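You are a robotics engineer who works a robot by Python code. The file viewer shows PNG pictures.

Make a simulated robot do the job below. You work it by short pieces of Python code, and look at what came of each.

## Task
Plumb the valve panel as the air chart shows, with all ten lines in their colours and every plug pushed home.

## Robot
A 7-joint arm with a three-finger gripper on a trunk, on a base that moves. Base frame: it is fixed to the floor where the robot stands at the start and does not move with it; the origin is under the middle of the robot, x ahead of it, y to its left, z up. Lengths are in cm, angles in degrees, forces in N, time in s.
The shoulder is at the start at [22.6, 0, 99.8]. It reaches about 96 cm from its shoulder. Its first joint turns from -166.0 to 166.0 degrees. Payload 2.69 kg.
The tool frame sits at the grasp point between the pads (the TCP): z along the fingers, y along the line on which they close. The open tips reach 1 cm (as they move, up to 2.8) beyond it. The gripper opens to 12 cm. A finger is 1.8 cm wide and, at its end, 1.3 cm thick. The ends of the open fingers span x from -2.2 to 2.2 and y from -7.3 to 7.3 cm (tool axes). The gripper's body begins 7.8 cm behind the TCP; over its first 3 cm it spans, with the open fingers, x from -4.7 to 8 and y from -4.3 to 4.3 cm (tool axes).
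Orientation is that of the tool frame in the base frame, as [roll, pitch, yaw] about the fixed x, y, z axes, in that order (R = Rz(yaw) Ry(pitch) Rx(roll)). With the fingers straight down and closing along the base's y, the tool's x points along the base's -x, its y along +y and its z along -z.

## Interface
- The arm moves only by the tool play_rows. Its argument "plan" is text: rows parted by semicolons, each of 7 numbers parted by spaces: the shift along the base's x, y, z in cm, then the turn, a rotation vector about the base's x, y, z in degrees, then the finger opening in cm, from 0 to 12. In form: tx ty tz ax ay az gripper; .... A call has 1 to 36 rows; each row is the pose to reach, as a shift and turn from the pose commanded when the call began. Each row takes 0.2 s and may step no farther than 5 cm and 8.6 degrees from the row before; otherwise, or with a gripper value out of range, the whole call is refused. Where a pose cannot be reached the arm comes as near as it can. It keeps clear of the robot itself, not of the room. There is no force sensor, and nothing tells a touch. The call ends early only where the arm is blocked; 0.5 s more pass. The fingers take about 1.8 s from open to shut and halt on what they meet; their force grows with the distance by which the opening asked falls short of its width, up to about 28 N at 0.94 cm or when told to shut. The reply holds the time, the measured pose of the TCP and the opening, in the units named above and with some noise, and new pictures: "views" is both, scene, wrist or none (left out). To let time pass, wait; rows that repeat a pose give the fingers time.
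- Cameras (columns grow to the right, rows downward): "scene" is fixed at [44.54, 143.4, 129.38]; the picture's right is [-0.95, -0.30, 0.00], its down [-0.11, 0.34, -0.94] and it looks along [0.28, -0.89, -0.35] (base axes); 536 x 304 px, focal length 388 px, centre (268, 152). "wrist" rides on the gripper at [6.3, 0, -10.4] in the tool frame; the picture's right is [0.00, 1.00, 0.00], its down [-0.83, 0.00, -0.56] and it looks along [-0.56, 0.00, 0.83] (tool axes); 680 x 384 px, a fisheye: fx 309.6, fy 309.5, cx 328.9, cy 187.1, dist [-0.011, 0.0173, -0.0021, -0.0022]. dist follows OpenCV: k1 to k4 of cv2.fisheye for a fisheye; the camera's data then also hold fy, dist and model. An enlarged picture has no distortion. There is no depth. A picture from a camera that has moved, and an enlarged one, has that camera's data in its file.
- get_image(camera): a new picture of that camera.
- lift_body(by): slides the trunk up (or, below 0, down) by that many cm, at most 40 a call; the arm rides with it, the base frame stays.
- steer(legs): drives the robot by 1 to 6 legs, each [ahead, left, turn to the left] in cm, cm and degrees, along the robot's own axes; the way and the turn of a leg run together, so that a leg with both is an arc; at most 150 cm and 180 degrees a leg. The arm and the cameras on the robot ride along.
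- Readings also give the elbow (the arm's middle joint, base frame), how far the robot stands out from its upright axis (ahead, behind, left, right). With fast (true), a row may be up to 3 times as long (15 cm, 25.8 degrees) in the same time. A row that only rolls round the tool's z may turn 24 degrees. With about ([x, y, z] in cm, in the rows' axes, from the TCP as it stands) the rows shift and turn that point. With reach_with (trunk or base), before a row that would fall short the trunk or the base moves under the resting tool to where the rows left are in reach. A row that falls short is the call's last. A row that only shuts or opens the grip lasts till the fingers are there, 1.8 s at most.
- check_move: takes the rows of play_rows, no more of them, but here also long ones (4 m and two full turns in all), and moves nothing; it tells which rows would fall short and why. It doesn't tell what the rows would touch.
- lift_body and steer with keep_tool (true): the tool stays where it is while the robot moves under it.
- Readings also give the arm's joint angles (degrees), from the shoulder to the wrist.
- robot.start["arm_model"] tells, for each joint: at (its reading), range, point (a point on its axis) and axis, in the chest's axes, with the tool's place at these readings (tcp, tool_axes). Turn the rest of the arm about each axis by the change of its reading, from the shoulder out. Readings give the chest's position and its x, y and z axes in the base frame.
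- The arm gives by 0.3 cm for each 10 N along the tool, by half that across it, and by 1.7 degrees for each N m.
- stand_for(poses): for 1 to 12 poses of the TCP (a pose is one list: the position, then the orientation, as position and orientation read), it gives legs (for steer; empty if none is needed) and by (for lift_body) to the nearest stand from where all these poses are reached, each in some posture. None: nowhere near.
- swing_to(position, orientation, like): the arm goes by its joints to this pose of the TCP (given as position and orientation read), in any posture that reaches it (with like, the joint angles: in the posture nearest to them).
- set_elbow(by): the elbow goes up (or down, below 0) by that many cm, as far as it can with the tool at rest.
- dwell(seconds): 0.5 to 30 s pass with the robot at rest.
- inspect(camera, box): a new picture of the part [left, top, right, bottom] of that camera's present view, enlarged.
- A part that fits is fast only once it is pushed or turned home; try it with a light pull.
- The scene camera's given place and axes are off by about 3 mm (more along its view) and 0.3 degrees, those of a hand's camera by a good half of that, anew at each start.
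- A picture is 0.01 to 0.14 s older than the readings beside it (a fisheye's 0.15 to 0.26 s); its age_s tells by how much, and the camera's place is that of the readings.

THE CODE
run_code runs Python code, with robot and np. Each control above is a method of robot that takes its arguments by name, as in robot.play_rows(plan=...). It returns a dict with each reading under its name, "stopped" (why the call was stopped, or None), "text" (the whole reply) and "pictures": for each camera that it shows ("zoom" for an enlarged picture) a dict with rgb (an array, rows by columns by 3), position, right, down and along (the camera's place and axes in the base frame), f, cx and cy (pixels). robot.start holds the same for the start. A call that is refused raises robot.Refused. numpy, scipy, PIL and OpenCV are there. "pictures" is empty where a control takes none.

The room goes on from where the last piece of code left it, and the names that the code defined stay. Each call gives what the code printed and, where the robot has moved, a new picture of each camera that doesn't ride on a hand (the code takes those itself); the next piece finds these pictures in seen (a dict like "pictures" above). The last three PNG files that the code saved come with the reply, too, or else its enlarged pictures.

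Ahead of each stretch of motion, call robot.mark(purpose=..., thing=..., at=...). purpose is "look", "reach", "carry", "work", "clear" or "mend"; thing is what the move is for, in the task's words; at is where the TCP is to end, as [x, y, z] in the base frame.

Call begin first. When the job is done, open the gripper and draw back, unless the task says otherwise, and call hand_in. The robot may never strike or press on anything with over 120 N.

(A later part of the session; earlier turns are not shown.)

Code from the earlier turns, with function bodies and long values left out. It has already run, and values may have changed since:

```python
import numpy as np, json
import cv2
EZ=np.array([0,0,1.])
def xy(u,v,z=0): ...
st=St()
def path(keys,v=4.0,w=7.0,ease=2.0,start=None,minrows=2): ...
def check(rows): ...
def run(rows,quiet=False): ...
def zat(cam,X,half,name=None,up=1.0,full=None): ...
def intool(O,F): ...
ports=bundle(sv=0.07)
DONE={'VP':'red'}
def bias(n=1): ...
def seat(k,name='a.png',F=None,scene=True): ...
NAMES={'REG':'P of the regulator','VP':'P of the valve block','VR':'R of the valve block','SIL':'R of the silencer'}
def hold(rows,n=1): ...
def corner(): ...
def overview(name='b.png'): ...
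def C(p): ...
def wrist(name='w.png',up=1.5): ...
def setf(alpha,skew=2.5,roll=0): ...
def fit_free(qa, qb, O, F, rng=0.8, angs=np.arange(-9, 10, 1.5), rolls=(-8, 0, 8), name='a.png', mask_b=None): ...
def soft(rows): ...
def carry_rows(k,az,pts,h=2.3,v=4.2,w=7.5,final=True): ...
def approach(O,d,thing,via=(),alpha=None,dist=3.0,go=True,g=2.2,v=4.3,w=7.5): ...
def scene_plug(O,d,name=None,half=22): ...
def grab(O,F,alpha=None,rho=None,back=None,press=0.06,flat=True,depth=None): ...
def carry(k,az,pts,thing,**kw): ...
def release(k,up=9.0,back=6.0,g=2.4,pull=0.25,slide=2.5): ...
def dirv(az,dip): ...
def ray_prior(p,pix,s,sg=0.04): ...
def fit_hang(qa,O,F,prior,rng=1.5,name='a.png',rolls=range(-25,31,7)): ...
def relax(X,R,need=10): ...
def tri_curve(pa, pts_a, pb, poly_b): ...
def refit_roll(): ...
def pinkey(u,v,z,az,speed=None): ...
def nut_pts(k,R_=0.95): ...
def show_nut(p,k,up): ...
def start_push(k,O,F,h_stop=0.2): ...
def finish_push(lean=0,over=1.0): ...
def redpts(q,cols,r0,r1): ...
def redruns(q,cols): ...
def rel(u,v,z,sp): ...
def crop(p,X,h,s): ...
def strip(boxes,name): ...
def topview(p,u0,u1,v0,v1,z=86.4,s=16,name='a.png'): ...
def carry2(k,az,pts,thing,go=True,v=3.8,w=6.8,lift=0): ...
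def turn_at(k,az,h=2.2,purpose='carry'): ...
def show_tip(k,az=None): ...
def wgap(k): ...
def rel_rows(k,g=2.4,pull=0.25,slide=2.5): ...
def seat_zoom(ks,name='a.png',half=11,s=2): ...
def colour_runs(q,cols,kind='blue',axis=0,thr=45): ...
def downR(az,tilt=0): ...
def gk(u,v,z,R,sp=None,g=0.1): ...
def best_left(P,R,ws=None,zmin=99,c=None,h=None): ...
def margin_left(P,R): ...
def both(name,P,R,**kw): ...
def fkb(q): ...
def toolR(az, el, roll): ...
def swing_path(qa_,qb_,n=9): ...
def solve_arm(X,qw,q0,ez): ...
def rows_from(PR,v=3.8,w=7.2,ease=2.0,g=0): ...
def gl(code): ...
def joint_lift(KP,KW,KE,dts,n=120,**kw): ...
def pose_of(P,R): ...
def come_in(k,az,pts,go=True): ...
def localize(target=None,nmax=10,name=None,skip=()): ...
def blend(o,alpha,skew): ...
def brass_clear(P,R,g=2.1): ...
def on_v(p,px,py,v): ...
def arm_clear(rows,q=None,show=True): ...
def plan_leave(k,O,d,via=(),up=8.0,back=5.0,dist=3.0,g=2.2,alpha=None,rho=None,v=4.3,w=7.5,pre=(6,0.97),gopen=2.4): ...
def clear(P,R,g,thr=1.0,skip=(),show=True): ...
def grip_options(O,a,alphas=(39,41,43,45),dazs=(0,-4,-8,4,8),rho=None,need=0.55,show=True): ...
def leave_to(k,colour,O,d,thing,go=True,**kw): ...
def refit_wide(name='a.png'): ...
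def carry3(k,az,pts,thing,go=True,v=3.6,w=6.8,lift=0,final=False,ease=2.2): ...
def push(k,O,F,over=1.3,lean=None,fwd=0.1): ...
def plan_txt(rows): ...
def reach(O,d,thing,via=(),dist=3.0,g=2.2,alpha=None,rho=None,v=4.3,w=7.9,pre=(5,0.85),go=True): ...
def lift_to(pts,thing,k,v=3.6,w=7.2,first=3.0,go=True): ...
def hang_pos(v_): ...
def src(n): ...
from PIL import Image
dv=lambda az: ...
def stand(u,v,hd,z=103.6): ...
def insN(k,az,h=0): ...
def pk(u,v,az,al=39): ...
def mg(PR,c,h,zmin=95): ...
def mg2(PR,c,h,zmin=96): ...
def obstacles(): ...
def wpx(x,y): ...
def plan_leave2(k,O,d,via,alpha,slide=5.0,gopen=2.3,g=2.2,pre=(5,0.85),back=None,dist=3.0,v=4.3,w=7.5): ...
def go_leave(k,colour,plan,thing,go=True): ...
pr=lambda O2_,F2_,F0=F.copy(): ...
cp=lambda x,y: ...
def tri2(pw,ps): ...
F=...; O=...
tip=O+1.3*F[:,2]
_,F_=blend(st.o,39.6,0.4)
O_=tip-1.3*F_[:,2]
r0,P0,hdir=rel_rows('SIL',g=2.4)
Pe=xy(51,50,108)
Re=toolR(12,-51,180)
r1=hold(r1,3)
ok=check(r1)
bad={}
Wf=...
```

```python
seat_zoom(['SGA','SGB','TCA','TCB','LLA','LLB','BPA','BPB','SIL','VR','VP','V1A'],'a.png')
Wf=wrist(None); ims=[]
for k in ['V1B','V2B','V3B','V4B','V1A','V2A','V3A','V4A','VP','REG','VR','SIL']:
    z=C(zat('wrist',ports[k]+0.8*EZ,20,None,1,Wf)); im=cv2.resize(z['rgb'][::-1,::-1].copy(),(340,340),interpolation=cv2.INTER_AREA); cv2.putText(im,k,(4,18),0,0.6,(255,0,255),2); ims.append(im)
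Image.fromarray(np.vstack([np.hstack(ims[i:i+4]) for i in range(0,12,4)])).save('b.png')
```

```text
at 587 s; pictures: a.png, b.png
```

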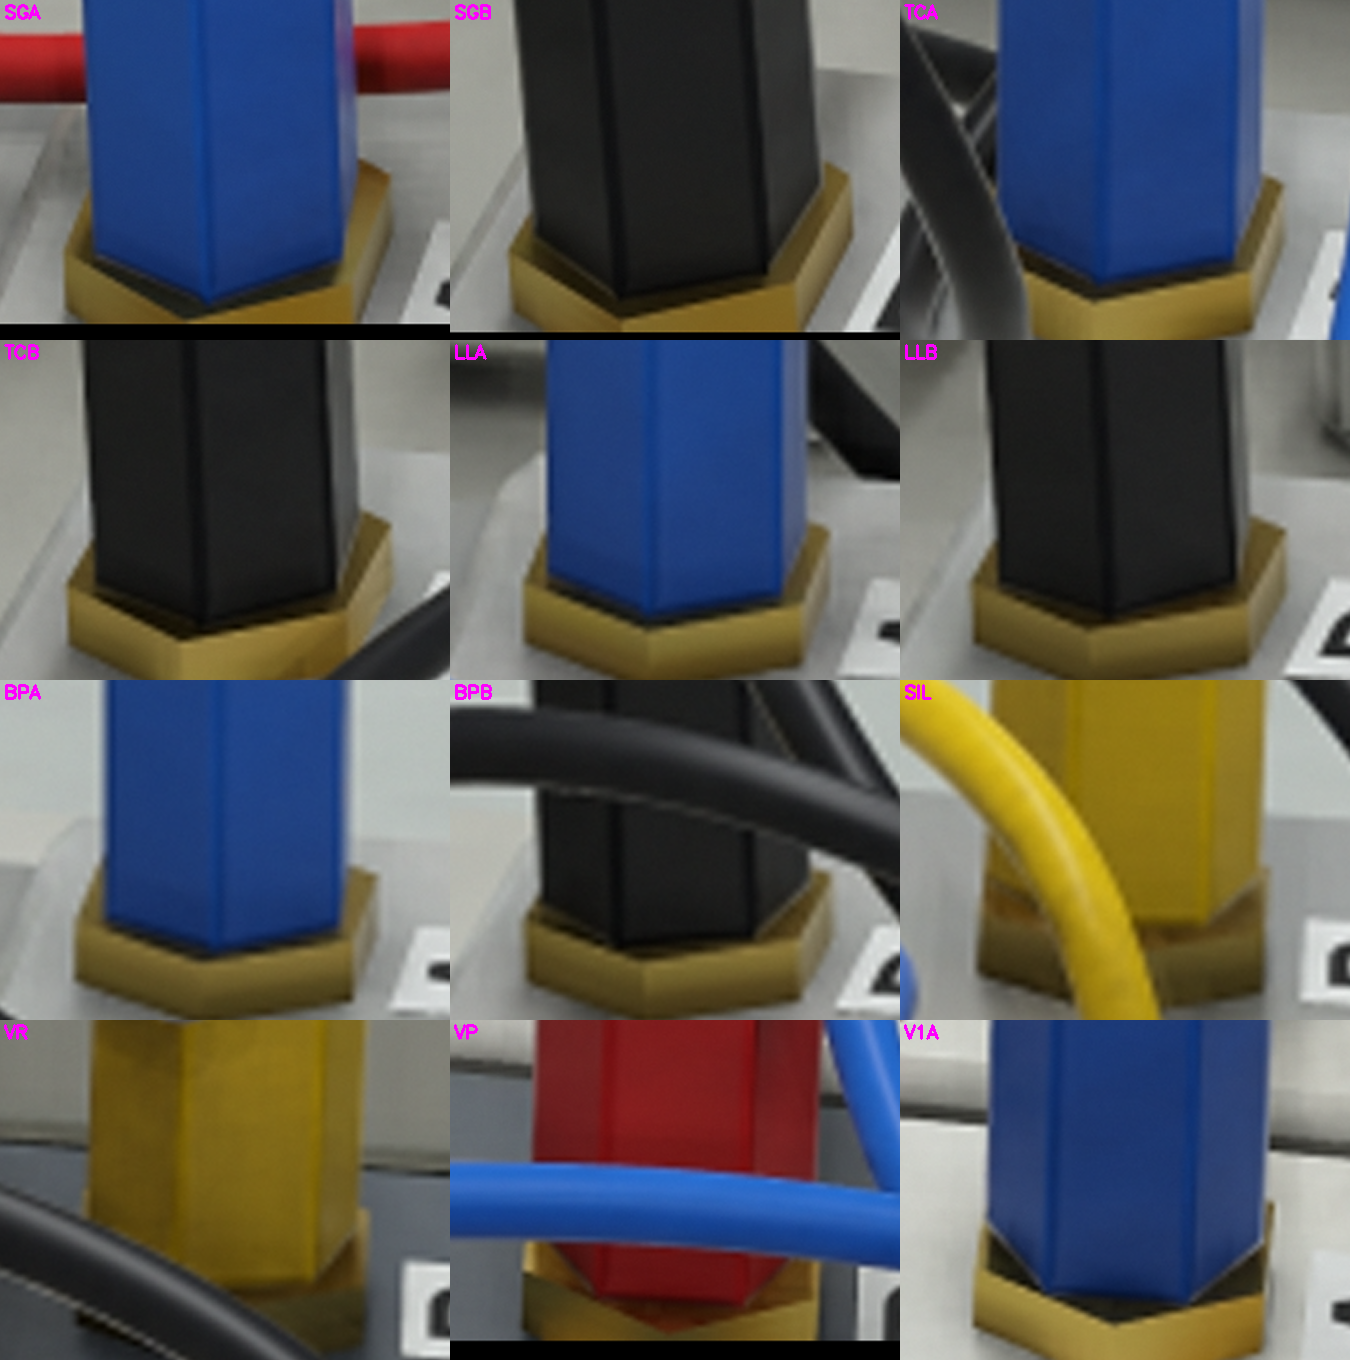

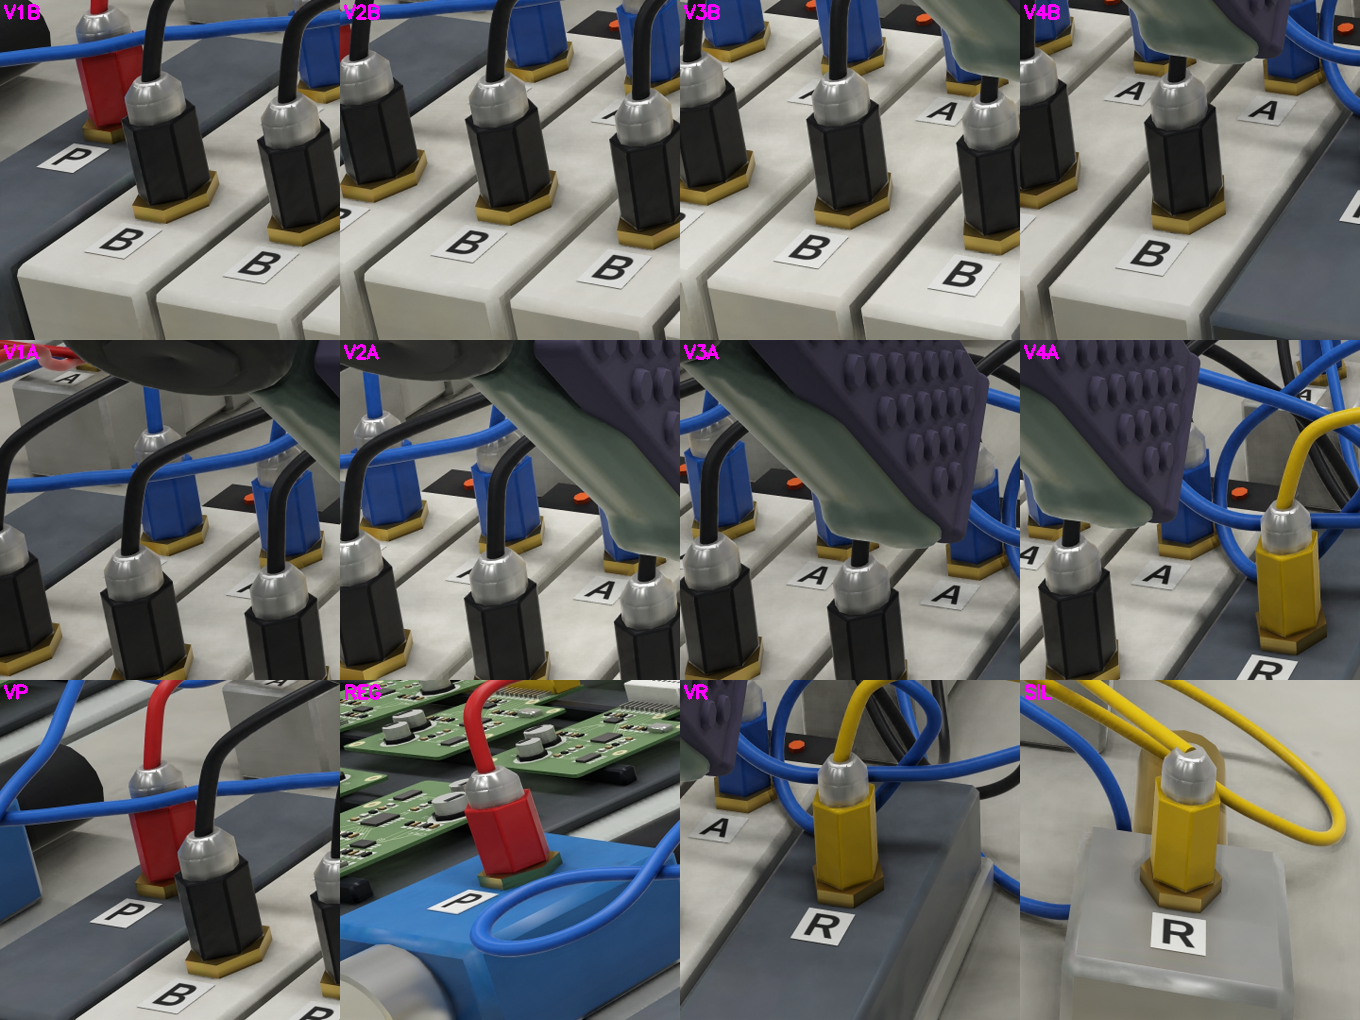

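```python
S=robot.get_image(camera='scene')['pictures']['scene']['rgb']; S0_=robot.start['pictures']['scene']['rgb']
d=np.abs(S.astype(int)-S0_.astype(int)).sum(2).clip(0,255).astype(np.uint8)
Image.fromarray(np.vstack([np.hstack([S0_,S]),np.hstack([np.dstack([d]*3),np.zeros_like(S)])])).save('a.png')
```

```text
at 587 s; pictures: a.png
```

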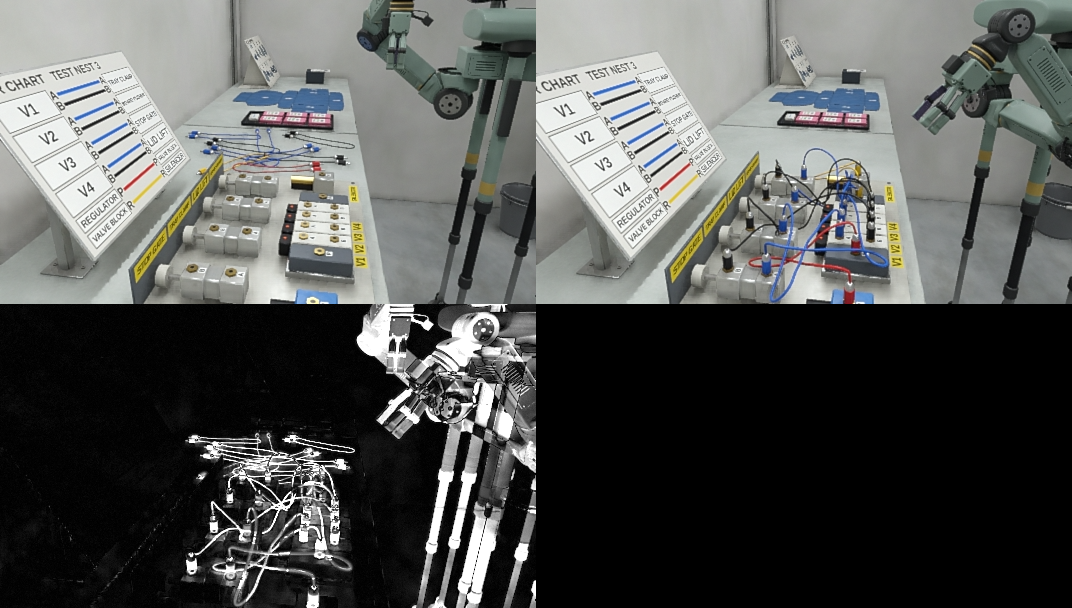

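Request:
hand_in()

```text
Handed in.
```

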